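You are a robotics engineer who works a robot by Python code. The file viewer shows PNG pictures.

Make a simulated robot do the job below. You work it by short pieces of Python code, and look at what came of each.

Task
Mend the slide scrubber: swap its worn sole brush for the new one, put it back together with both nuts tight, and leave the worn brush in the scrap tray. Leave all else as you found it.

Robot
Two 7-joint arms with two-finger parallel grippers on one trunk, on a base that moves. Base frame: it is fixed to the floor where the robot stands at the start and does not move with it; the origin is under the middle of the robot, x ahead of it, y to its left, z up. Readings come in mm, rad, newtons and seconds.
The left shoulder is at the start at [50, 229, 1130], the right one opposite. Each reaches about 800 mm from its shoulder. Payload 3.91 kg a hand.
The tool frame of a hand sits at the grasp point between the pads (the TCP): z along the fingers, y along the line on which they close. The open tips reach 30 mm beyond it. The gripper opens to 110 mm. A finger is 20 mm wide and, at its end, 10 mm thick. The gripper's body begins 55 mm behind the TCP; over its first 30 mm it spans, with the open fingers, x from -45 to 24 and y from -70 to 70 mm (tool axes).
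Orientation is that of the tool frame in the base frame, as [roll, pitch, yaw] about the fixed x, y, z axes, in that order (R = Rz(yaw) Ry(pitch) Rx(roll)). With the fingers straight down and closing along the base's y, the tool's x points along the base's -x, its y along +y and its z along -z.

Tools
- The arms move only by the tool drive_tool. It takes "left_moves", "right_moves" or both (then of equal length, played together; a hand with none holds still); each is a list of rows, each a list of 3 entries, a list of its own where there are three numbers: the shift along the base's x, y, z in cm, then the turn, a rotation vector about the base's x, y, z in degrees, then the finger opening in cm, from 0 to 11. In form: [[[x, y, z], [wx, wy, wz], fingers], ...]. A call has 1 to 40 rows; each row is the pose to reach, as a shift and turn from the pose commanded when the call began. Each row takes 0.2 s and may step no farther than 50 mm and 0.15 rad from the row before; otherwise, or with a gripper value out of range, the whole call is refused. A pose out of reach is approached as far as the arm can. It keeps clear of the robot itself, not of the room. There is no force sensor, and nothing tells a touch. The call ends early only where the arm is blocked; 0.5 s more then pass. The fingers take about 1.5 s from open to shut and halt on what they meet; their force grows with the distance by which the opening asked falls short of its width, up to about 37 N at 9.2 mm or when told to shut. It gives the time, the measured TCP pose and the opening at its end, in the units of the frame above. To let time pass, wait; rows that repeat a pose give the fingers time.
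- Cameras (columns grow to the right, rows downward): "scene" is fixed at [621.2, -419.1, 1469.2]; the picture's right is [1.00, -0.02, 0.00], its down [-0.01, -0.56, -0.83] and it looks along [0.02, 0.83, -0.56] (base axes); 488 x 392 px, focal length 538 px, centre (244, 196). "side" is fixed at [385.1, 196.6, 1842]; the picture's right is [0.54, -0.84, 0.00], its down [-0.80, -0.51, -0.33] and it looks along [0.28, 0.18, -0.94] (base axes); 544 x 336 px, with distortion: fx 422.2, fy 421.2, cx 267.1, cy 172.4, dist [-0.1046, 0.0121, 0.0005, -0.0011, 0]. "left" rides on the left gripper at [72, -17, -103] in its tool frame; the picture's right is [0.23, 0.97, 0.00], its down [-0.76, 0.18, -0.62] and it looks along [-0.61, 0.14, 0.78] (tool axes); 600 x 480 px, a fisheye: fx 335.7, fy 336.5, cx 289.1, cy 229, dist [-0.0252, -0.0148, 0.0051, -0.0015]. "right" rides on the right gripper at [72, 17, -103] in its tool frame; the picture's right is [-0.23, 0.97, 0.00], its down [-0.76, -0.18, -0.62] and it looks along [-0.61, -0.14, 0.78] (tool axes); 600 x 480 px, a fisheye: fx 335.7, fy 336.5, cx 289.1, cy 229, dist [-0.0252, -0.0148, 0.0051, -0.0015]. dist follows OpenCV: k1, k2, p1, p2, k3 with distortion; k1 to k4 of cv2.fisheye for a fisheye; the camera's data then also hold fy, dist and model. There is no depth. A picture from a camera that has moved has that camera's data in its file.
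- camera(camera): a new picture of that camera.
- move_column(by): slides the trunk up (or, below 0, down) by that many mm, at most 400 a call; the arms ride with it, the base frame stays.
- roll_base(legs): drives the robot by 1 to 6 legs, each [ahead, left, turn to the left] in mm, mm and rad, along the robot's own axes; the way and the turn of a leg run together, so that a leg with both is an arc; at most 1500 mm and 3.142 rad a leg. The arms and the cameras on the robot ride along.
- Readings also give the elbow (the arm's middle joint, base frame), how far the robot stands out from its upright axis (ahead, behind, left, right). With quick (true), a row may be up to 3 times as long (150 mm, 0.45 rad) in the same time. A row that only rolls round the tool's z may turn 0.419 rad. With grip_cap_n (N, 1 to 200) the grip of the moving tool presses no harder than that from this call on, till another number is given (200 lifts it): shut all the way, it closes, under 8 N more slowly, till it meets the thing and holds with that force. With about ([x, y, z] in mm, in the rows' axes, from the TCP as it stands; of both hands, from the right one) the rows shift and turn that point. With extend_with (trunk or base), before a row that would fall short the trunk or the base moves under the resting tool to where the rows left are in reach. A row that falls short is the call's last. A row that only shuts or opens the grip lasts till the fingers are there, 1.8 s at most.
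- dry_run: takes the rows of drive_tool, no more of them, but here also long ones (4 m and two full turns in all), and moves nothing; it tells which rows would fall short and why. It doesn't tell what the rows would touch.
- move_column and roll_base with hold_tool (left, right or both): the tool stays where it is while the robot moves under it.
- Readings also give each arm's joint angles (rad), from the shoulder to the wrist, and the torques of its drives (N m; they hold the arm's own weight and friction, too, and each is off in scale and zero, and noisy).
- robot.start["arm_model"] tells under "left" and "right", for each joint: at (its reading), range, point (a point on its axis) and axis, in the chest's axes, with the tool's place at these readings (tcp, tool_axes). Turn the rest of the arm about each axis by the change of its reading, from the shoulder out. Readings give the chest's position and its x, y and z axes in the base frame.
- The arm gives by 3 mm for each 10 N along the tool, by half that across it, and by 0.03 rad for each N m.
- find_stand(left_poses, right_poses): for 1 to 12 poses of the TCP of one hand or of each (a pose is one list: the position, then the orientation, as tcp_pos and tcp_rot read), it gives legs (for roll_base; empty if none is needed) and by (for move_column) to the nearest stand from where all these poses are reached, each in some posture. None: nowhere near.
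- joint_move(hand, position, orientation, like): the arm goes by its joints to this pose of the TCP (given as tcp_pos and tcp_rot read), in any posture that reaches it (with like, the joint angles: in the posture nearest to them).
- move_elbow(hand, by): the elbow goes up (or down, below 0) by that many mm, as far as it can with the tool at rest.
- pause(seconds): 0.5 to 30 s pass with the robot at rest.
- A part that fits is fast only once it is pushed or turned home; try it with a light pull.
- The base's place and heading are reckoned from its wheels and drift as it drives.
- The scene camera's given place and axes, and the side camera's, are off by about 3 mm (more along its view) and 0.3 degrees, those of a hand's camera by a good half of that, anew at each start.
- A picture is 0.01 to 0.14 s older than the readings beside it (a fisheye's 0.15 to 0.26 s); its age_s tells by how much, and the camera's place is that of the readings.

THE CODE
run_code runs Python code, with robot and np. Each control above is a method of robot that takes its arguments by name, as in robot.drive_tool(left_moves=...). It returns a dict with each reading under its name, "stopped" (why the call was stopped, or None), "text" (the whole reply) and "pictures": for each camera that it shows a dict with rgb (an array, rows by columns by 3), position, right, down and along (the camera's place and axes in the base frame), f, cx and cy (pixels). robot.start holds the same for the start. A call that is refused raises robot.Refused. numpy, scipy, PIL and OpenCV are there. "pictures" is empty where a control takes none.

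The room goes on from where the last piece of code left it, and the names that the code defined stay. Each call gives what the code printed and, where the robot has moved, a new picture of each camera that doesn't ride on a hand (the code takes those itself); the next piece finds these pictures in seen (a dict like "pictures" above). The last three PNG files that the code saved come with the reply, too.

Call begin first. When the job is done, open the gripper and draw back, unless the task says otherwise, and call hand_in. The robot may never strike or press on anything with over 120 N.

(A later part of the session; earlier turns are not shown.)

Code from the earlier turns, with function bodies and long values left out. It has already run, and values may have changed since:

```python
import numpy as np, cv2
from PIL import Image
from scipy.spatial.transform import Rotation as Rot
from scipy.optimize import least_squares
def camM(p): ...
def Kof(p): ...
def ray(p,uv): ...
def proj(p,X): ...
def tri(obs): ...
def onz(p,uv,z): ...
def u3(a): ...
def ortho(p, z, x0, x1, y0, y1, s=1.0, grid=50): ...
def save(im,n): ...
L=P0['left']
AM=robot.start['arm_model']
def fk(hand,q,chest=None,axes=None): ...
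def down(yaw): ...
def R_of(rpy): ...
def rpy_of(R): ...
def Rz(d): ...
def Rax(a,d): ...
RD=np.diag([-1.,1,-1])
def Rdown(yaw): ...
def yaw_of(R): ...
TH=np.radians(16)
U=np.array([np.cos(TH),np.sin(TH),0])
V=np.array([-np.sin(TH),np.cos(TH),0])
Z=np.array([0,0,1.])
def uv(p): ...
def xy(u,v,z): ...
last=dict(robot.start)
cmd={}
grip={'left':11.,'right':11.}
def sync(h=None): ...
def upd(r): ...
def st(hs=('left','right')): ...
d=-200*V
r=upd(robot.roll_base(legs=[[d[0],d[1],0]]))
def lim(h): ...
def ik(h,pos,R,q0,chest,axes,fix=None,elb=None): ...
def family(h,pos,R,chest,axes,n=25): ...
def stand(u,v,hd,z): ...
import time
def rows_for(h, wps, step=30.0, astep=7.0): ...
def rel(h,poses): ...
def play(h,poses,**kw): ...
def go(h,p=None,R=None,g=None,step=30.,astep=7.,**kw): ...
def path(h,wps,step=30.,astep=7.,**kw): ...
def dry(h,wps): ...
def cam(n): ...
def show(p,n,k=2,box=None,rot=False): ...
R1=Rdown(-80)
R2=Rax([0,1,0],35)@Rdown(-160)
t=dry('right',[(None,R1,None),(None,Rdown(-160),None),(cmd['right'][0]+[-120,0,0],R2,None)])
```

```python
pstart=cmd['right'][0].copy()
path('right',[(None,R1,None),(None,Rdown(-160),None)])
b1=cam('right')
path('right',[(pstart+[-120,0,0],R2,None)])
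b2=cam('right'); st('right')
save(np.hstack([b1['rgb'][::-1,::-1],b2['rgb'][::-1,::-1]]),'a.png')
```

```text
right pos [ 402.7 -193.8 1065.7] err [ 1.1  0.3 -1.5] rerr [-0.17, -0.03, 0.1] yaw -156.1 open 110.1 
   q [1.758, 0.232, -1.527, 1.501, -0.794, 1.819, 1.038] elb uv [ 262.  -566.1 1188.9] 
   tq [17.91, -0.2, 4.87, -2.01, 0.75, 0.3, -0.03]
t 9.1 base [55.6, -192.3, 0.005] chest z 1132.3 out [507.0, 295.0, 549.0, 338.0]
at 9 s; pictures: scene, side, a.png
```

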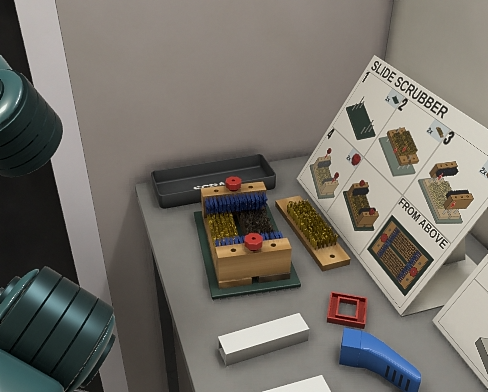

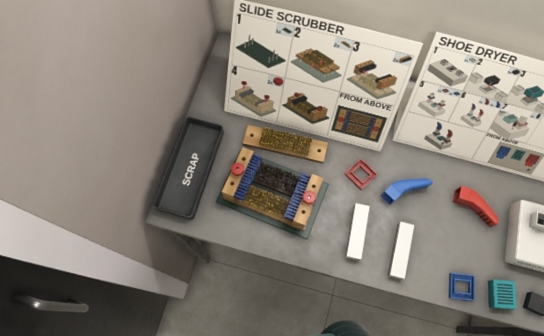

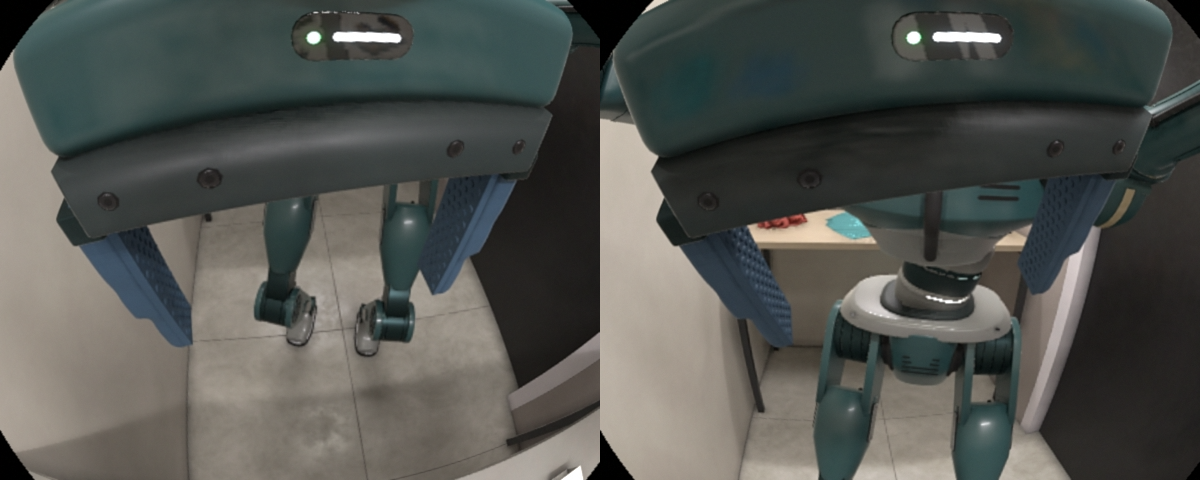

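```python
path('right',[(pstart,Rdown(-160),None),(None,Rdown(-80),None),(None,Rdown(0),None)])
def Rtool(zdir,xhint):
    z=np.array(zdir,float); z/=np.linalg.norm(z); x=np.array(xhint,float); x=x-z*(x@z); x/=np.linalg.norm(x)
    return np.c_[x,np.cross(z,x),z]
rng=np.random.default_rng(0)
def sols(h,pos,R,c,A,n=25):
    lo,hi=lim(h).T; out=[]
    for i in range(n):
        q0=rng.uniform(lo,hi); q0[0]=rng.uniform(-0.5,1.8); q0[1]=rng.uniform(-0.3,0.8); q0[3]=1.5
        q,e=ik(h,pos,R,q0,c,A)
        if e<1.5: out.append(q)
    return out
c,A=stand(310,0,32,1230)
for name,p,R in [('camtop30',xy(625,150,875),Rtool(U*0.87-0.5*Z,Z)),('cambelow45',xy(620,150,880),Rtool(U*0.7-0.7*Z,-Z)),('camleft40',xy(620,150,880),Rtool(U*0.77-0.64*Z,V)),('camright40',xy(620,150,880),Rtool(U*0.77-0.64*Z,-V))]:
    print(name)
    S=sols('left',p,R,c,A,14); S.sort(key=lambda q:uv(fk('left',q,c,A)[0][3])[1])
    for q in S[:4]: print('   ',np.round(q,2).tolist(),uv(fk('left',q,c,A)[0][3]),uv(fk('left',q,c,A)[0][5]))
```

```text
camtop30
    [-0.58, -0.4, -0.4, 2.04, 0.06, -0.66, 2.43] [181.4  38.4 983.4] [460.3 150.  969.7]
    [-0.58, -0.4, -0.4, 2.04, 0.06, -0.66, 2.43] [181.4  38.4 983.4] [460.3 150.  969.7]
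    [-0.57, -0.38, -0.41, 2.04, 0.05, -0.66, 2.47] [179.2  43.8 980. ] [460.3 150.  969.7]
    [-0.48, -0.22, -0.5, 2.04, -0.08, -0.67, 2.77] [166.   90.1 955.8] [460.3 150.  969.7]
cambelow45
    [-0.47, -0.4, -0.49, 2.09, -0.26, -1.04, -0.43] [204.9  51.4 970.9] [ 485.6  150.  1014.3]
    [-0.22, -0.04, -0.7, 2.09, -0.23, -1.15, 0.06] [199.4 171.5 924.9] [ 485.6  150.  1014.3]
    [0.22, 0.31, -1.12, 2.09, -0.13, -1.26, 0.67] [253.9 325.9 938.6] [ 485.6  150.  1014.3]
    [0.23, 0.31, -1.13, 2.09, -0.13, -1.26, 0.68] [254.9 327.5 939.3] [ 485.6  150.  1014.3]
camleft40
    [-0.32, -0.08, -0.65, 2.09, -0.24, -0.99, -1.61] [181.2 146.2 932.6] [ 473.9  150.  1001.4]
    [-0.11, 0.15, -0.85, 2.09, -0.25, -1.07, -1.24] [197.5 237.4 921.6] [ 473.9  150.  1001.4]
    [0.23, 0.36, -1.18, 2.09, -0.22, -1.16, -0.8] [247.3 338.9 943.2] [ 473.9  150.  1001.4]
    [0.66, 0.43, -1.6, 2.09, -0.15, -1.24, -0.37] [ 322.4  409.8 1001.1] [ 473.9  150.  1001.4]
camright40
    [-0.52, -0.4, -0.46, 2.09, -0.17, -0.91, 1.07] [193.3  44.6 976.9] [ 473.9  150.  1001.4]
    [-0.52, -0.4, -0.46, 2.09, -0.17, -0.91, 1.07] [193.3  44.6 976.9] [ 473.9  150.  1001.4]
    [-0.52, -0.4, -0.46, 2.09, -0.17, -0.91, 1.07] [193.3  44.6 976.9] [ 473.9  150.  1001.4]
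    [-0.43, -0.24, -0.54, 2.09, -0.21, -0.95, 1.3] [183.2  91.8 951.5] [ 473.9  150.  1001.4]
at 15 s; pictures: scene, side
```

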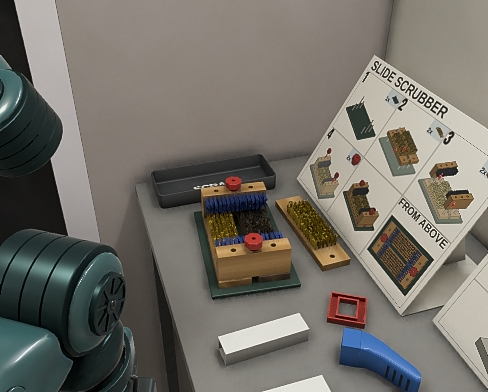

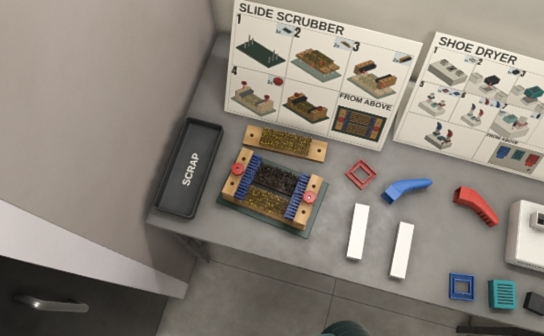

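```python
cN,AN=np.array(last['chest position']),np.array(last['chest axes'])
qL0=np.array(last['left_joint angles'])
c,A=stand(310,0,32,1230)
qpark,e=ik('left',xy(530,170,960),Rtool(U*0.7-0.7*Z,-Z),np.array([-0.22,-0.04,-0.7,2.09,-0.23,-1.15,0.06]),c,A); print(qpark.round(2).tolist(),e,uv(fk('left',qpark,c,A)[0]))
for t in np.linspace(0,1,9):
    p,Rt=fk('left',qL0+(qpark-qL0)*t,cN,AN); print(round(t,2),uv(p[3]),uv(p[5]),uv(p[7]))
print(uv(fk('right',last['right_joint angles'],cN,AN)[0]))
```

```text
[-0.27, 0.17, -0.79, 2.51, -0.24, -1.43, 0.16] 7.348384009151675 [[ 265.2  166.1 1230. ]
 [ 231.1  220.7 1230. ]
 [ 201.9  221.  1141.6]
 [ 152.4  216.6  929.5]
 [ 239.7  197.9  970. ]
 [ 401.4  166.7 1090.4]
 [ 440.2  167.2 1051.4]
 [ 535.3  168.3  955.6]]
0.0 [ 401.9  -42.5 1230.8] [ 264.   220.6 1277.3] [ 264.3  220.7 1087.3]
0.12 [ 417.   -44.7 1154.1] [ 277.1  178.1 1299.5] [ 179.4  264.3 1161.3]
0.25 [ 412.8  -42.4 1075.3] [ 304.7  120.7 1303.6] [ 158.   240.8 1291.2]
0.38 [389.1 -35.2 999.5] [ 335.5   55.3 1281.2] [ 218.3  147.3 1399. ]
0.5 [346.7 -23.1 931.7] [ 355.8  -10.2 1232. ] [ 327.1   10.9 1418.6]
0.62 [287.9  -6.5 877.1] [ 353.5  -68.4 1163.9] [ 423.4 -126.3 1330.8]
0.75 [216.3  13.9 840.1] [ 322.3 -113.7 1090.9] [ 454.5 -226.5 1167.8]
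0.88 [136.9  36.9 824.3] [ 263.2 -143.4 1029.1] [ 399.9 -269.5  990.5]
1.0 [ 55.6  61.1 831.8] [ 185.1 -157.4  992.7] [ 275.9 -255.9  857.9]
[[   2.7 -373.  1132.3]
 [ -15.1 -434.9 1132.3]
 [  66.  -477.5 1148.4]
 [ 263.7 -559.1 1190. ]
 [ 333.1 -493.9 1213.1]
 [ 446.8 -330.1 1256.5]
 [ 446.9 -330.1 1201.5]
 [ 447.1 -330.2 1066.5]]
at 15 s; pictures: none, as the robot has not moved
```

```python
upd(robot.move_column(by=100)); sync()
go('right',cmd['right'][0]+[0,-130,0]); st()
cN,AN=np.array(last['chest position']),np.array(last['chest axes'])
qL0=np.array(last['left_joint angles'])
qpark=np.array([-0.3,0.2,-0.7,2.35,-0.2,-1.3,0.1])
for t in np.linspace(0,1,9):
    p,Rt=fk('left',qL0+(qpark-qL0)*t,cN,AN); print(round(t,2),uv(p[3]),uv(p[5]),uv(p[7]))
print(uv(fk('right',last['right_joint angles'],cN,AN)[0]))
```

```text
left pos [ 194.3  285.9 1186.4] err [-0.2  0.   0.5] rerr [0.0, -0.11, -0.0] yaw 0.1 open 109.6 
   q [1.873, 0.052, 1.124, 2.234, 1.066, 1.702, 0.752] elb uv [ 403.7  -42.  1326.2] 
   tq [8.0, -2.64, -4.45, -2.83, 0.05, -0.15, 0.04]
right pos [ 521.1 -325.2 1167.1] err [-0.2 -0.8  2.5] rerr [0.12, -0.11, 0.11] yaw -0.1 open 110.1 
   q [1.806, 0.581, -1.482, 1.639, -1.356, 1.77, -2.051] elb uv [ 193.8 -652.5 1293.9] 
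   tq [18.42, -1.16, 5.01, -2.28, 0.12, 0.19, 0.11]
t 18.5 base [55.6, -192.3, 0.005] chest z 1228.2 out [511.0, 295.0, 548.0, 445.0]
0.0 [ 401.7  -42.8 1328.3] [ 264.8  220.4 1377.1] [ 264.8  220.5 1187.1]
0.12 [ 417.5  -43.9 1250.1] [ 284.2  181.3 1398.1] [ 186.7  266.2 1258.9]
0.25 [ 413.3  -40.1 1170. ] [ 318.1  127.4 1400.8] [ 172.4  248.5 1386.4]
0.38 [ 389.   -31.2 1093.2] [ 355.9   64.5 1376.3] [ 241.3  161.4 1492.9]
0.5 [ 345.6  -17.4 1025.2] [ 383.4   -0.3 1323. ] [ 360.8   28.3 1509.5]
0.62 [285.7   1.1 971. ] [ 387.5  -59.9 1247.3] [ 467.  -109.8 1412.5]
0.75 [213.2  23.1 935.2] [ 359.2 -108.6 1162.7] [ 501.1 -213.3 1233.4]
0.88 [133.2  47.6 921.2] [ 297.1 -142.8 1086.5] [ 439.  -259.3 1037.7]
1.0 [ 52.   72.9 930.9] [ 208.  -161.8 1035.8] [ 297.8 -246.8  891.6]
[[   3.  -373.4 1228.2]
 [ -14.8 -435.3 1228.2]
 [  43.8 -505.2 1246.3]
 [ 195.  -655.1 1292.9]
 [ 273.4 -601.2 1316.2]
 [ 411.3 -456.5 1357.1]
 [ 411.4 -456.4 1302.1]
 [ 411.6 -456.2 1167.1]]
at 18 s; pictures: scene, side
```

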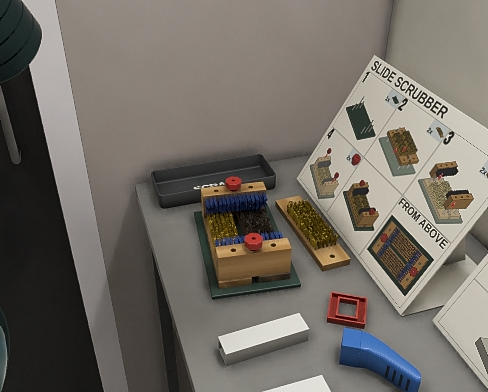

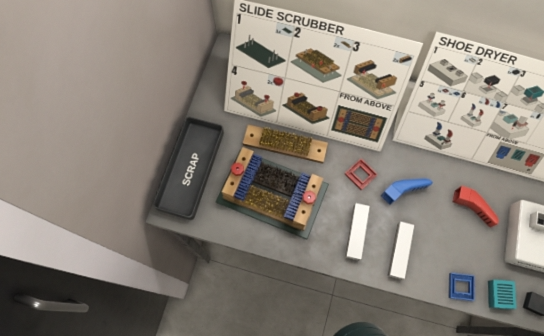

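```python
def jm(h,q):
    cN,AN=np.array(last['chest position']),np.array(last['chest axes'])
    p,Rt=fk(h,q,cN,AN)
    r=upd(robot.joint_move(hand=h,position=p[-1].tolist(),orientation=rpy_of(Rt),like=list(map(float,q)))); sync(h)
    dq=np.array(last[h+'_joint angles'])-q
    print(h,'q',last[h+'_joint angles'],'max dq %.2f'%abs(dq).max(),'elb',uv(last[h+'_elbow']),'tcp',uv(last[h+'_tcp_pos']))
    return abs(dq).max()
for t in (0.2,0.4,0.62,0.78,0.9):
    if jm('left',qL0+(qpark-qL0)*t)>0.5: break
st()
```

```text
left q [1.703, -0.162, 0.96, 2.271, 0.456, 0.869, 0.981] max dq 0.36 elb [ 393.5 -108.8 1287. ] tcp [ 168.9  264.1 1332.9]
Traceback (most recent call last):
  File "code12", line 10, in <module>
    if jm('left',qL0+(qpark-qL0)*t)>0.5: break
       ~~^^^^^^^^^^^^^^^^^^^^^^^^^^
  File "code12", line 5, in jm
    r=upd(robot.joint_move(hand=h,position=p[-1].tolist(),orientation=rpy_of(Rt),like=list(map(float,q)))); sync(h)
          ~~~~~~~~~~~~~~~~^^^^^^^^^^^^^^^^^^^^^^^^^^^^^^^^^^^^^^^^^^^^^^^^^^^^^^^^^^^^^^^^^^^^^^^^^^^^^^^
Refused: it found no way there; nothing moved
at 20 s; pictures: scene, side
```

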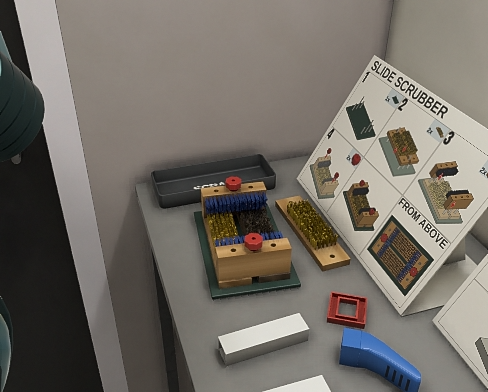

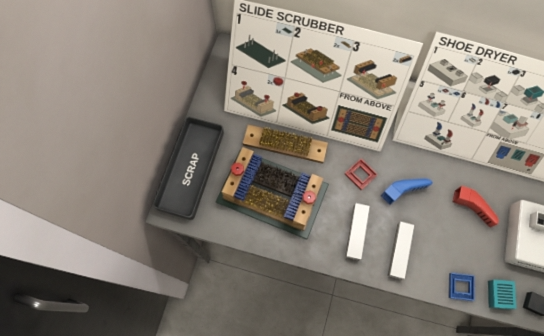

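```python
cN,AN=np.array(last['chest position']),np.array(last['chest axes'])
q1=np.array(last['left_joint angles'])
W=[np.array(w) for w in ([1.3,-0.05,0.55,1.85,0.3,0.5,0.6],[0.85,0.05,0.15,1.7,0.1,-0.1,0.4],[0.4,0.1,-0.3,1.9,-0.1,-0.7,0.2],[0.0,0.15,-0.6,2.25,-0.2,-1.1,0.1])]
for w in W:
    p,Rt=fk('left',w,cN,AN); print(uv(p[3]),uv(p[5]),uv(p[7]))
for w in W:
    try:
        if jm('left',w)>0.7: break
    except robot.Refused as e: print('ref',e); break
```

```text
[ 402.2  -84.2 1164.1] [ 458.3   62.7 1420.4] [ 396.7  185.  1552.1]
[ 353.1  -45.6 1041.2] [ 538.3  -53.  1278. ] [ 659.8  -60.6 1423.9]
[251.5  -9.6 953.4] [ 445.6 -162.1 1125.1] [ 616.1 -246.  1126. ]
[137.6  33.6 922.4] [ 287.8 -179.2 1072.6] [ 426.2 -278.2  988.2]
left q [2.606, -0.38, 2.164, 1.848, 1.428, -1.527, -1.363] max dq 2.03 elb [ 235.6 -134.9 1479.1] tcp [ 396.2  185.2 1551.5]
at 24 s; pictures: scene, side
```

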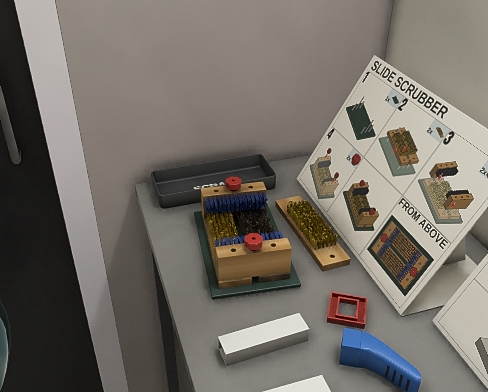

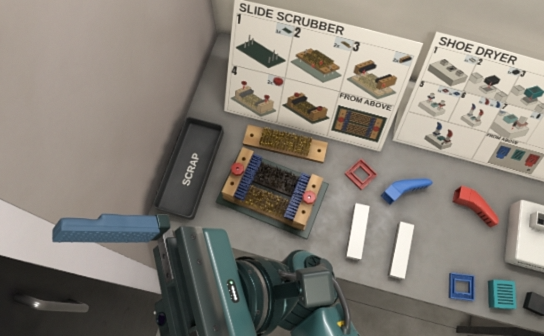

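```python
cN,AN=np.array(last['chest position']),np.array(last['chest axes'])
q1=np.array(last['left_joint angles']); qg=W[-1]
for t in np.linspace(0,1,9):
    p,Rt=fk('left',q1+(qg-q1)*t,cN,AN); print(round(t,2),(q1+(qg-q1)*t).round(2).tolist(),uv(p[3]),uv(p[5]),uv(p[7]))
```

```text
0.0 [2.61, -0.38, 2.16, 1.85, 1.43, -1.53, -1.36] [ 238.3 -134.7 1477.6] [ 458.8   61.7 1421.2] [ 397.1  184.1 1552.8]
0.12 [2.28, -0.31, 1.82, 1.9, 1.22, -1.47, -1.18] [ 313.4 -133.1 1422.7] [ 448.1  131.9 1377.1] [ 418.7  202.5 1551. ]
0.25 [1.95, -0.25, 1.47, 1.95, 1.02, -1.42, -1.0] [ 368.2 -127.4 1346.6] [ 423.2  167.7 1365.1] [ 450.6  186.4 1552.2]
0.38 [1.63, -0.18, 1.13, 2.0, 0.82, -1.37, -0.81] [ 397.  -116.4 1256.9] [ 408.1  160.4 1373.8] [ 497.8  137.6 1539.7]
0.5 [1.3, -0.12, 0.78, 2.05, 0.61, -1.31, -0.63] [ 396.9  -99.1 1162.2] [ 413.5  111.2 1376.4] [ 552.9   62.  1495.7]
0.62 [0.98, -0.05, 0.44, 2.1, 0.41, -1.26, -0.45] [ 367.2  -75.1 1072.1] [ 429.3   32.2 1346. ] [ 597.3  -30.9 1408.4]
0.75 [0.65, 0.02, 0.09, 2.15, 0.21, -1.21, -0.27] [310.1 -44.3 996.1] [ 429.4  -56.3 1271.8] [ 605.1 -128.2 1278.9]
0.88 [0.33, 0.08, -0.25, 2.2, 0.0, -1.15, -0.08] [230.8  -7.4 943.6] [ 386.2 -132.2 1168.6] [ 552.  -215.  1126.4]
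1.0 [0.0, 0.15, -0.6, 2.25, -0.2, -1.1, 0.1] [137.8  34.1 922.2] [ 288.  -178.7 1072.4] [ 426.5 -277.7  988. ]
at 24 s; pictures: none, as the robot has not moved
```

```python
for t in (0.3,0.55,0.78,1.0):
    try:
        if jm('left',q1+(qg-q1)*t)>0.7: break
    except robot.Refused as e: print('ref',e); break
st()
```

```text
left q [2.63, -0.11, 2.077, 1.97, -2.82, 1.902, 1.548] max dq 3.76 elb [ 257.5  -57.4 1496.1] tcp [ 468.1  170.  1548.5]
left pos [ 403.1  292.4 1548.5] err [0. 0. 0.] rerr [0.0, 0.0, 0.0] yaw 158.2 open 109.6 
   q [2.63, -0.11, 2.077, 1.97, -2.82, 1.902, 1.548] elb uv [ 257.5  -57.4 1496.1] 
   tq [8.2, -4.96, -2.74, -5.32, 0.37, 0.03, 0.04]
right pos [ 521.7 -323.6 1167.1] err [0.4 0.8 2.5] rerr [0.0, 0.0, 0.0] yaw -0.2 open 110.1 
   q [1.803, 0.579, -1.484, 1.644, -1.36, 1.765, -2.046] elb uv [ 197.  -654.7 1297.8] 
   tq [18.13, -0.58, 5.29, -1.62, 0.1, 0.06, 0.02]
t 32.9 base [55.6, -192.3, 0.005] chest z 1229.9 out [511.0, 295.0, 555.0, 445.0]
at 33 s; pictures: scene, side
```

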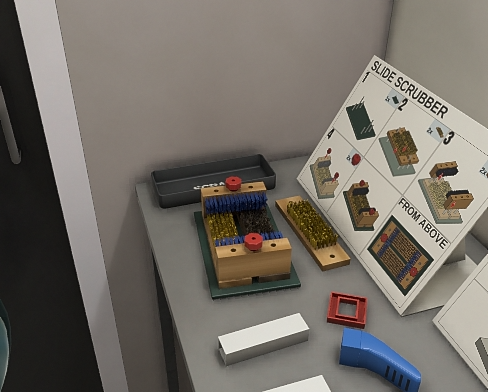

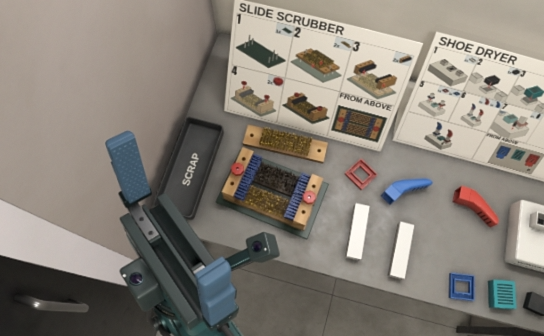

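```python
t=dry('left',[(xy(500,0,1480),None,None)])
if 'every row' in t:
    go('left',xy(500,0,1480)); st('left')
    qg=np.array([0.15,0.35,-0.6,2.1,-0.2,-1.1,0.1])
    cN,AN=np.array(last['chest position']),np.array(last['chest axes'])
    print(uv(fk('left',qg,cN,AN)[0]))
```

```text
every row is in reach
left pos [ 479.2  139.2 1481. ] err [-1.4  1.4  1. ] rerr [-0.12, -0.14, 0.13] yaw 158.3 open 109.6 
   q [2.599, -0.372, 2.546, 2.091, -2.553, 2.0, 1.201] elb uv [ 242.7 -139.8 1474.7] 
   tq [9.79, -0.03, -3.3, -4.06, 0.11, 0.17, 0.09]
t 34.8 base [55.6, -192.3, 0.005] chest z 1229.7 out [511.0, 295.0, 401.0, 445.0]
[[  94.2  -55.9 1229.7]
 [ 112.     6.  1229.7]
 [ 133.4   33.  1143.3]
 [ 196.5   81.3  940.4]
 [ 251.3    3.2  963. ]
 [ 344.9 -157.6 1046.7]
 [ 389.  -177.4 1020.3]
 [ 497.1 -225.8  955.6]]
at 35 s; pictures: scene, side
```

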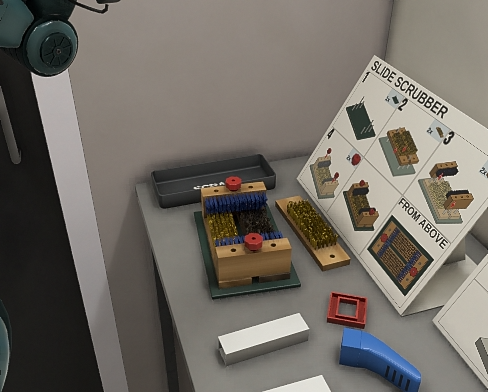

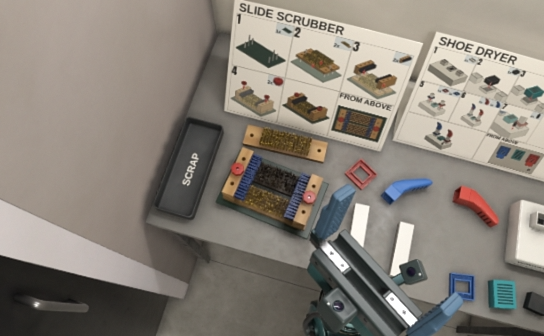

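```python
qg=np.array([0.35,0.3,-0.5,2.15,-0.2,-1.1,0.1])
print(uv(fk('left',qg,cN,AN)[0]))
try: jm('left',qg)
except robot.Refused as e: print('ref',e)
st('left')
```

```text
[[  94.2  -55.9 1229.7]
 [ 112.     6.  1229.7]
 [ 148.9   24.  1146.2]
 [ 249.2   52.4  954.9]
 [ 300.1  -16.7 1002.3]
 [ 377.5 -154.6 1131.2]
 [ 427.3 -174.7 1119.3]
 [ 549.5 -224.  1090. ]]
left q [1.077, 0.785, -1.375, 2.149, -0.126, -1.236, 0.96] max dq 0.88 elb [ 368.9  148.1 1122.2] tcp [ 549.7 -224.6 1089.3]
left pos [ 590.3  -64.4 1089.3] err [0. 0. 0.] rerr [0.0, 0.0, 0.0] yaw -73.3 open 109.6 
   q [1.077, 0.785, -1.375, 2.149, -0.126, -1.236, 0.96] elb uv [ 368.9  148.1 1122.2] 
   tq [11.14, 0.39, 6.55, 2.0, -0.98, -0.05, 0.07]
t 43.7 base [55.6, -192.3, 0.005] chest z 1229.7 out [577.0, 295.0, 498.0, 445.0]
at 44 s; pictures: scene, side
```

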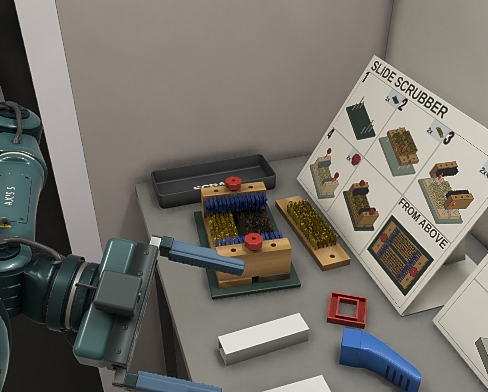

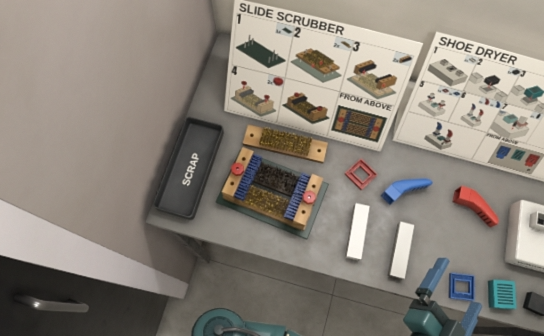

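```python
r=upd(robot.move_elbow(hand='left',by=-180)); st('left')
hd=-16
def rob(x,y,z): 
    bx,by,bh=last['robot x, y, heading']; return np.array([bx,by,0])+Rz(np.degrees(bh))@np.array([x,y,z])
Rp=Rtool(Rz(-32)@np.array([0.75,0,-0.66]),-Z)
pp=rob(330,30,1000)
t=dry('left',[(pp,Rp,None)])
if 'every row' in t: go('left',pp,Rp); st('left')
```

```text
left pos [ 590.2  -64.8 1089.2] err [-0.1 -0.4 -0.1] rerr [-0.11, -0.03, 0.17] yaw -73.1 open 109.6 
   q [0.311, 0.227, -0.44, 2.149, -0.195, -1.082, 0.003] elb uv [235.4  35.9 944.2] 
   tq [9.15, -0.47, 2.44, 5.12, -0.48, 0.93, 0.01]
t 45.5 base [55.6, -192.3, 0.005] chest z 1229.4 out [577.0, 295.0, 352.0, 446.0]
left hand would fall short: row 3 (row 3: joint 4 at its end (1 is at the shoulder); short by 18.0 mm and 0.052 rad; the last pose is in reach with the trunk moved by 50.0 mm; with extend_with the robot looks for a place from which the rows are in reach)
at 45 s; pictures: scene, side
```

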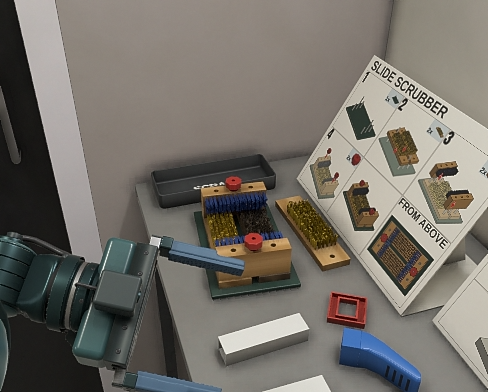

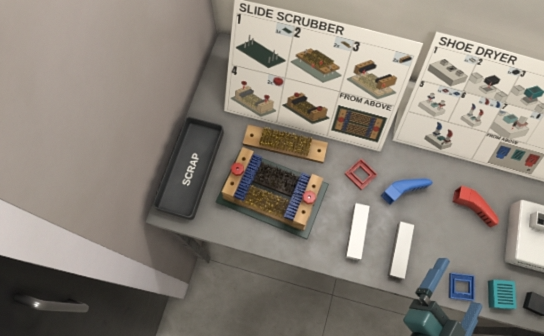

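```python
Lm=dict(L); Lm['position']=L['position']+np.array([55,-193.6,0])
X,e=tri([(Lm,u3((420,95))),(b1,(599-394,479-325))]); print('left knee',X-[55.5,-192,0],e)
X,e=tri([(Lm,u3((135,100))),(b1,(599-277,479-303))]); print('right knee',X-[55.5,-192,0],e)
Rp=Rtool(Rz(-33)@np.array([0.707,0,-0.707]),-Z)
pp=rob(275,-35,955)
t=dry('left',[(pp,Rp,None)])
if 'every row' in t: go('left',pp,Rp); st('left')
c,A=stand(300,20,33,1230)
q0=np.array(last['right_joint angles'])
for name,p,R in [('farnut',[622,430,945],Rdown(10)),('nearnut',[652,258,945],Rdown(10)),('farnut up',[622,430,1050],Rdown(10)),('worn',[670,350,875],Rdown(-80)),('new',[765,385,875],Rdown(-72)),('tray',xy(709,355,875),Rdown(16)),('park1',xy(620,0,880),Rdown(10)),('park2',xy(680,-240,880),Rdown(10))]:
    q,e=ik('right',np.array(p,float),R,q0,c,A); print(name,q.round(2).tolist(),round(e,1),uv(fk('right',q,c,A)[0][3]))
```

```text
left knee [172.5 154.8 466.1] [array([3.5, 3.8]), array([3.4, 4.2])]
right knee [ 160.6 -119.6  488.6] [array([1.2, 0.8]), array([1.1, 1.6])]
left hand would fall short: row 4 (row 4: the arm would meet the robot's body; short by 11.0 mm and 0.017 rad; the last pose is in reach with the trunk moved by 50.0 mm; with extend_with the robot looks for a place from which the rows are in reach)
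farnut [1.42, 0.33, -1.67, 1.52, -1.71, 1.42, -1.25] 0.0 [ 759.3  -51.7 1183.6]
nearnut [1.37, 0.88, -1.68, 2.14, -1.82, 1.42, -1.17] 0.0 [ 764.7 -220.4 1185.7]
farnut up [1.62, 0.35, -1.61, 1.57, -1.52, 1.55, -1.24] 0.0 [ 763.7  -55.  1244.3]
worn [1.2, 0.59, -1.6, 1.68, -1.91, 1.37, 0.24] 0.0 [ 761.1 -140.8 1131.1]
new [1.27, 0.54, -1.63, 1.3, -1.77, 1.3, -0.23] 0.0 [ 765.2 -119.4 1148.2]
tray [1.3, -0.14, -1.71, 0.78, -1.69, 1.31, -1.61] 0.0 [ 677.4   67.  1145.1]
park1 [1.11, 1.0, -1.79, 2.38, -2.19, 1.36, -0.99] 0.0 [ 739.9 -265.4 1144.5]
park2 [1.3, 1.94, -2.06, 2.31, -2.05, 0.97, -1.97] 0.0 [ 548.1 -444.1 1246.9]
at 45 s; pictures: scene, side
```

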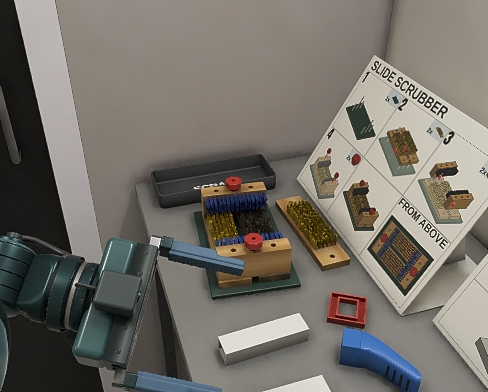

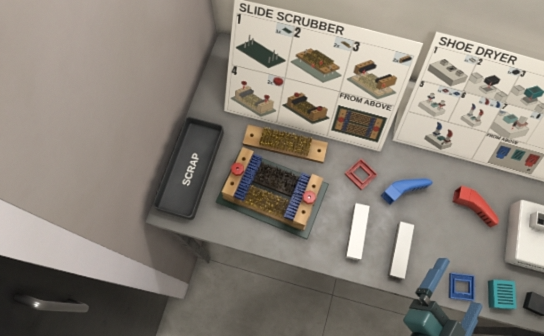

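```python
pp=rob(305,-20,955)
t=dry('left',[(pp,Rp,None)])
if 'every row' in t:
    go('left',pp,Rp); st('left')
    if uv(last['left_elbow'])[2]<1000:
        upd(robot.roll_base(legs=[[0,0,np.radians(48)-last['robot x, y, heading'][2]]])); sync(); st()
```

```text
every row is in reach
left pos [ 360.2 -210.1  955.4] err [-0.5  0.7  0.4] rerr [-0.1, -0.04, 0.24] yaw -32.7 open 109.6 
   q [0.077, 0.236, -1.004, 2.382, -0.162, -1.517, 0.459] elb uv [162.6  48.8 926.5] 
   tq [3.39, -2.7, 1.59, 5.68, -0.21, 0.68, -0.01]
t 48.1 base [55.6, -192.3, 0.005] chest z 1229.7 out [511.0, 295.0, 358.0, 445.0]
left pos [270.5  24.1 955.6] err [0. 0. 0.] rerr [0.0, 0.0, 0.0] yaw 15.8 open 109.6 
   q [0.077, 0.236, -1.002, 2.382, -0.159, -1.517, 0.456] elb uv [-81.9  84.3 926.2] 
   tq [3.54, -3.56, 1.29, 5.34, -0.33, 0.54, 0.05]
right pos [ 461.6   68.8 1167. ] err [0. 0. 0.] rerr [0.0, 0.0, 0.0] yaw 48.3 open 110.1 
   q [1.803, 0.579, -1.484, 1.642, -1.36, 1.766, -2.046] elb uv [ 471.6 -354.6 1295.8] 
   tq [18.28, -0.91, 5.32, -1.42, 0.13, -0.07, 0.07]
t 50.5 base [55.1, -192.8, 0.85] chest z 1229.7 out [511.0, 295.0, 358.0, 445.0]
at 50 s; pictures: scene, side
```

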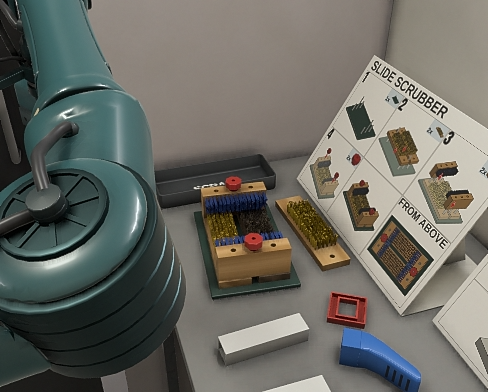

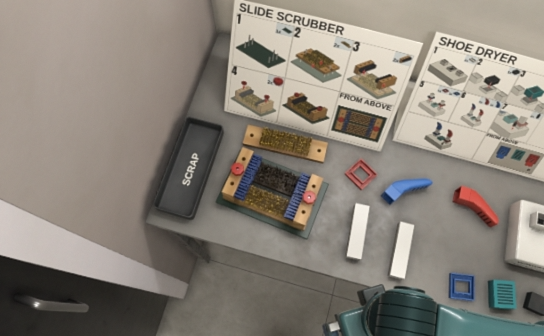

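```python
def roll_to(u,v):
    bx,by,bh=last['robot x, y, heading']; d=Rz(-np.degrees(bh))@(xy(u,v,0)-np.array([bx,by,0]))
    r=upd(robot.roll_base(legs=[[float(d[0]),float(d[1]),0]])); sync(); return r
roll_to(272,10); st()
pl=cam('left'); pr=cam('right')
show(pl,'l.png',2,rot=True); show(pr,'r.png',2,rot=True)
```

```text
left pos [479.2 301.7 956.1] err [0. 0. 0.] rerr [0.0, 0.0, 0.0] yaw 15.3 open 109.6 
   q [0.077, 0.236, -1.002, 2.382, -0.159, -1.517, 0.457] elb uv [196.9 297.3 924.8] 
   tq [3.7, -2.86, 1.38, 5.4, -0.23, 0.56, 0.04]
right pos [ 672.3  345.4 1166.8] err [0. 0. 0.] rerr [0.0, 0.0, 0.0] yaw 47.9 open 110.1 
   q [1.803, 0.579, -1.484, 1.644, -1.36, 1.766, -2.046] elb uv [ 745.  -145.9 1294.7] 
   tq [18.7, -0.42, 5.03, -2.06, 0.17, 0.0, -0.03]
t 53.0 base [263.9, 88.0, 0.836] chest z 1229.5 out [511.0, 295.0, 358.0, 445.0]
at 53 s; pictures: scene, side, l.png, r.png
```

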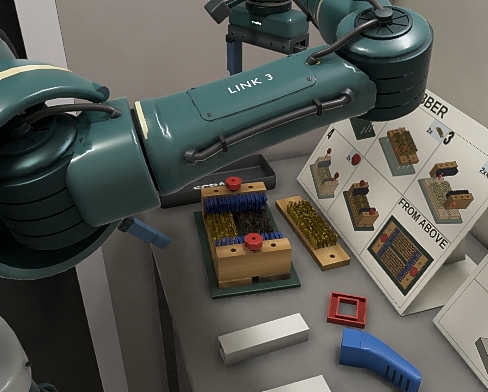

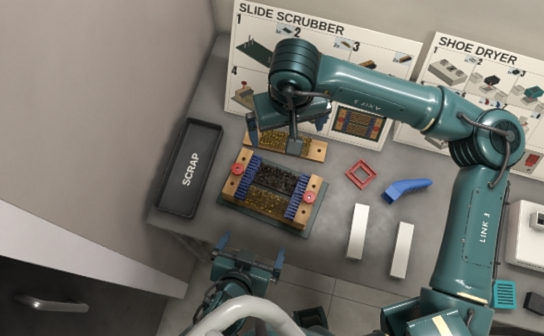

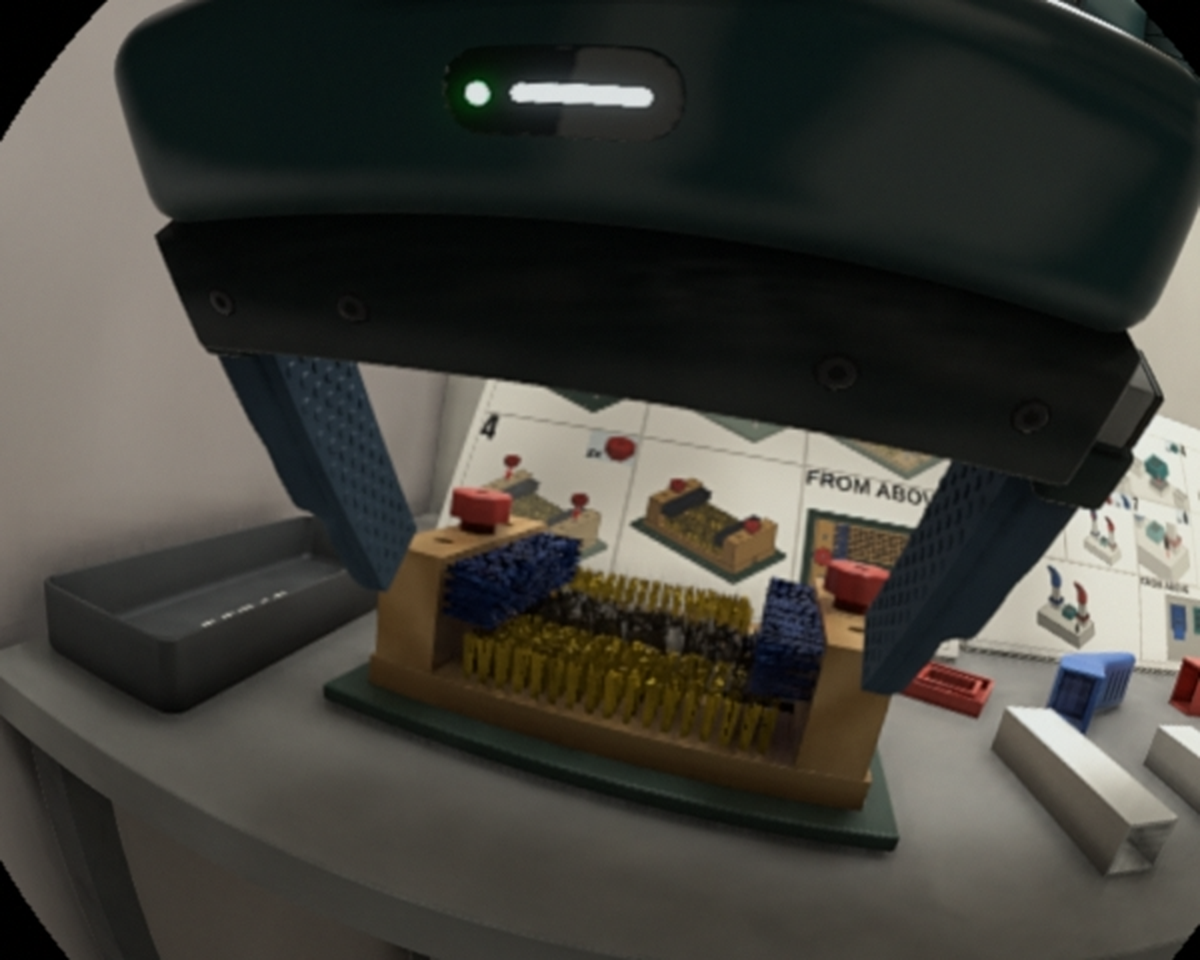

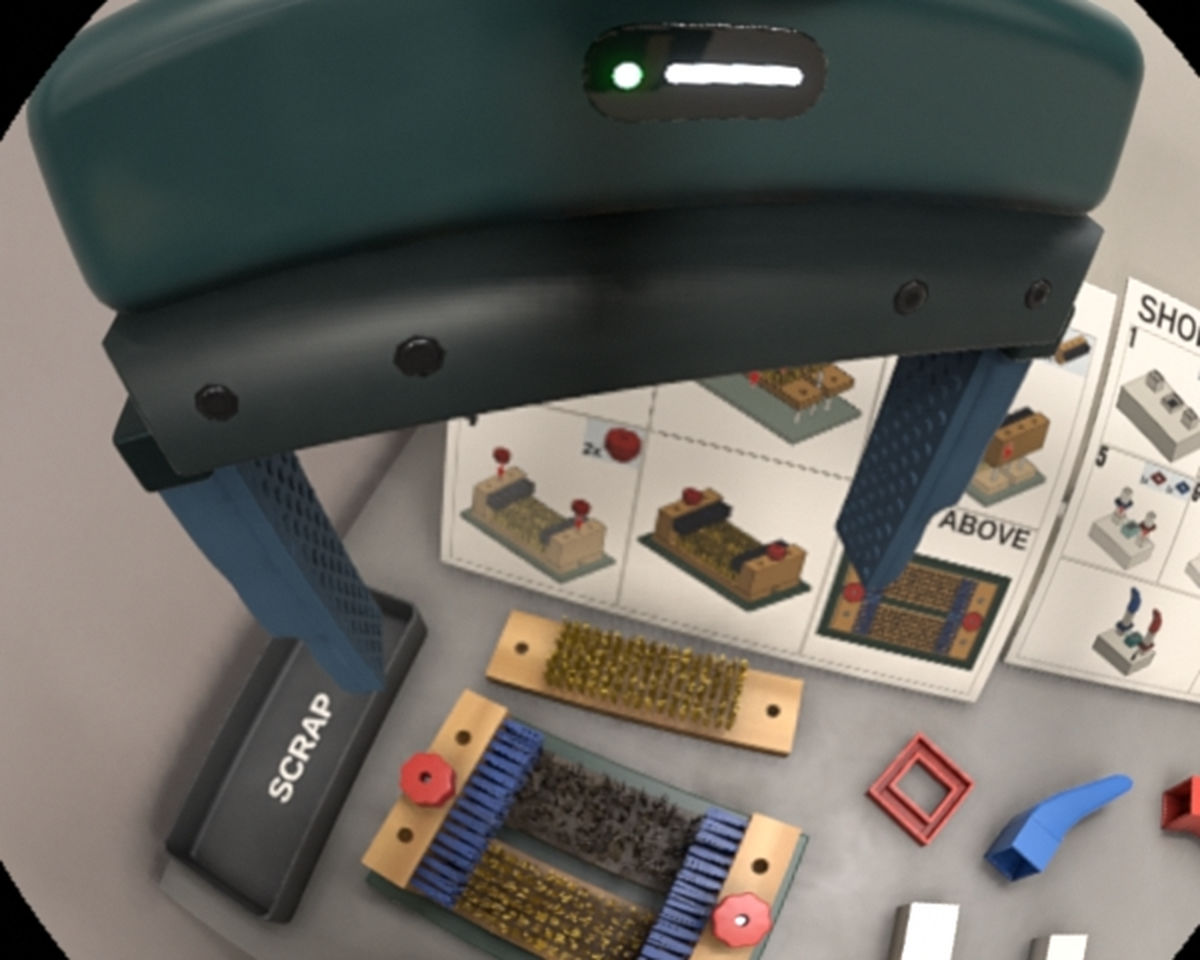

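```python
def snap(n):
    p=cam(n); p=dict(p)
    if n in('left','right'):
        p['tp']=np.array(last[n+'_tcp_pos']); p['tR']=R_of(last[n+'_tcp_rot']); p['cp']=cmd[n][0].copy(); p['cR']=cmd[n][1].copy(); p['open']=last[n+'_opening']
    p['name']=n
    return p
Rc=Rax(V,-35)@Rdown(29)
t=dry('right',[(xy(830,170,1150),Rc,None)])
if 'every row' in t:
    go('right',xy(830,170,1150),Rc); pc=snap('right'); show(pc,'card.png',3,box=(60,0,540,290),rot=True)
    go('right',xy(770,140,1040),Rdown(10)); V1=snap('right'); show(V1,'v1.png',3,box=(60,0,540,290),rot=True); st('right')
```

```text
every row is in reach
right pos [ 701.6  344.9 1040.7] err [ 0.  -1.9  0.7] rerr [0.18, 0.15, 0.0] yaw 10.0 open 110.1 
   q [1.569, 0.637, -1.566, 1.655, -1.571, 1.573, -1.459] elb uv [ 752.3 -160.9 1229.8] 
   tq [19.32, -0.36, 5.56, 0.18, 0.18, 0.06, 0.07]
t 56.4 base [264.2, 88.3, 0.836] chest z 1229.5 out [539.0, 295.0, 358.0, 458.0]
at 56 s; pictures: scene, side, card.png, v1.png
```

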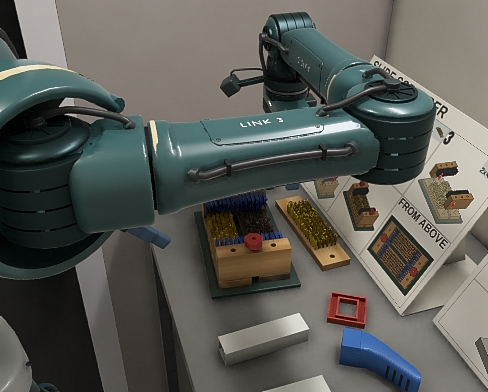

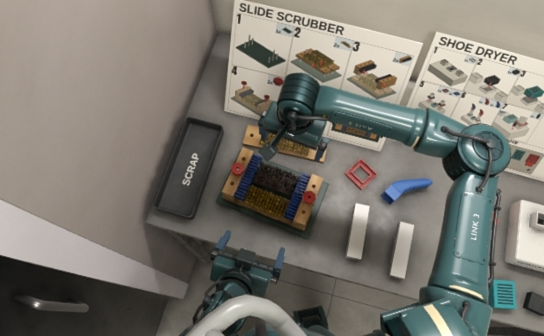

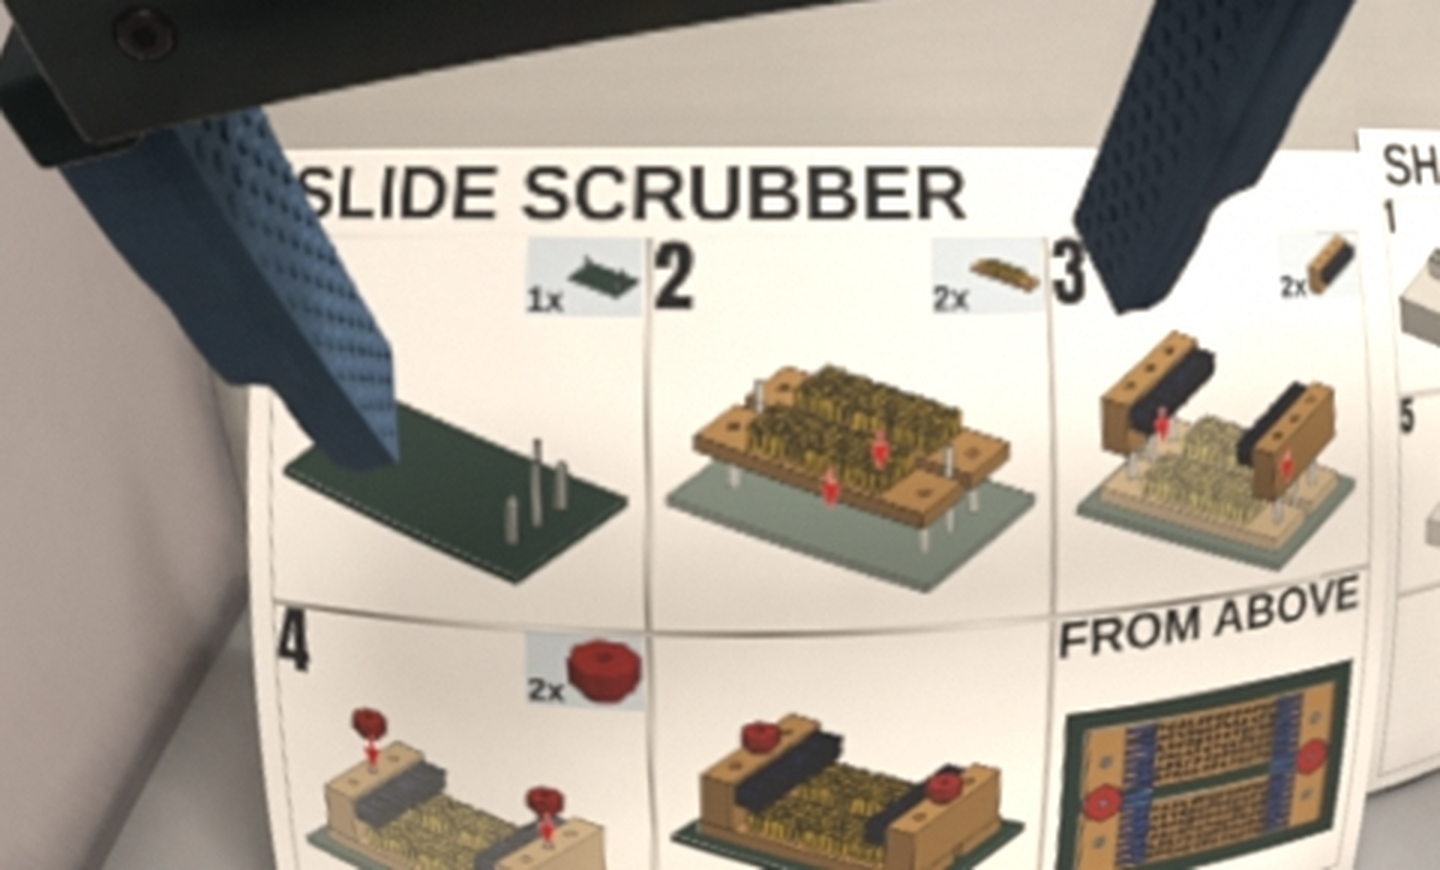

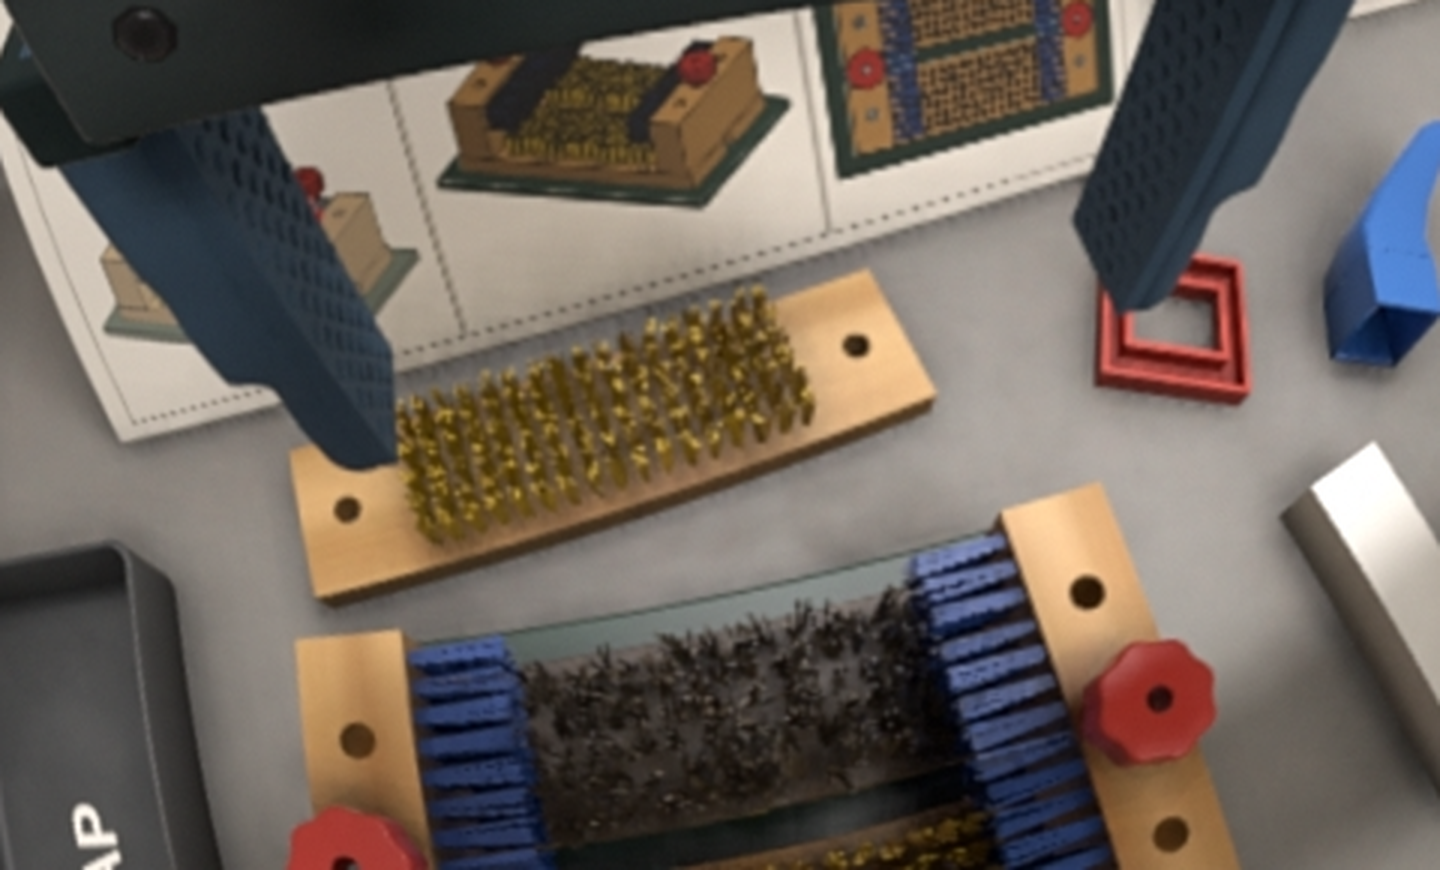

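```python
yawR=10.
def goyaw(p,yaw,g=None,step=30.,astep=7.,**kw):
    # straight move with tracked (unwrapped) yaw, fingers down
    global yawR
    p0=cmd['right'][0]; p=p0 if p is None else np.array(p,float)
    dist=np.linalg.norm(p-p0)
    n=max(1,int(np.ceil(dist/step-1e-6)),int(np.ceil(abs(yaw-yawR)/astep-1e-6)))
    g=grip['right'] if g is None else g
    ok=True
    # chunks under 170 deg so that rotation vectors stay unambiguous
    poses=[(p0+(p-p0)*i/n,Rdown(yawR+(yaw-yawR)*i/n),g) for i in range(1,n+1)]
    per=max(1,min(40,int(170/max(abs(yaw-yawR)/n,1e-6))))
    for i in range(0,n,per):
        ok=play('right',poses[i:i+per],**kw)
        if not ok:
            y=yaw_of(cmd['right'][1]); tgt=yawR+(yaw-yawR)*min(n,i+per/2)/n
            yawR=y+360*round((tgt-y)/360); return False
    yawR=yaw; return True
views=[V1]
for (u,v,z,yw) in [(720,150,1030,10),(720,170,1030,70),(730,130,1040,-80),(715,150,1030,-170),(720,170,1040,-225)]:
    if not goyaw(xy(u,v,z),yw): break
    views.append(snap('right')); print(yw,last['right_joint angles'],np.array(last['right_tcp_pos'])-cmd['right'][0])
save(np.vstack([np.hstack([v['rgb'][:300][::-1,::-1] for v in views[i:i+2]]) for i in (0,2,4)]),'a.png')
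```

```text
10 [1.567, 0.599, -1.599, 1.784, -1.581, 1.541, -1.292] [-1.  -0.3 -0.7]
70 [1.559, 0.532, -1.583, 1.712, -1.581, 1.553, -2.342] [-1.8 -0.9  0.1]
-80 [1.573, 0.665, -1.573, 1.82, -1.573, 1.567, 0.251] [-1.1 -0.7 -0.3]
-170 [1.557, 0.593, -1.592, 1.794, -1.587, 1.548, 1.869] [-1.  -1.1  0.6]
-225 [1.576, 0.534, -1.576, 1.712, -1.564, 1.567, 2.806] [-0.3 -1.3  0.3]
at 69 s; pictures: scene, side, a.png
```

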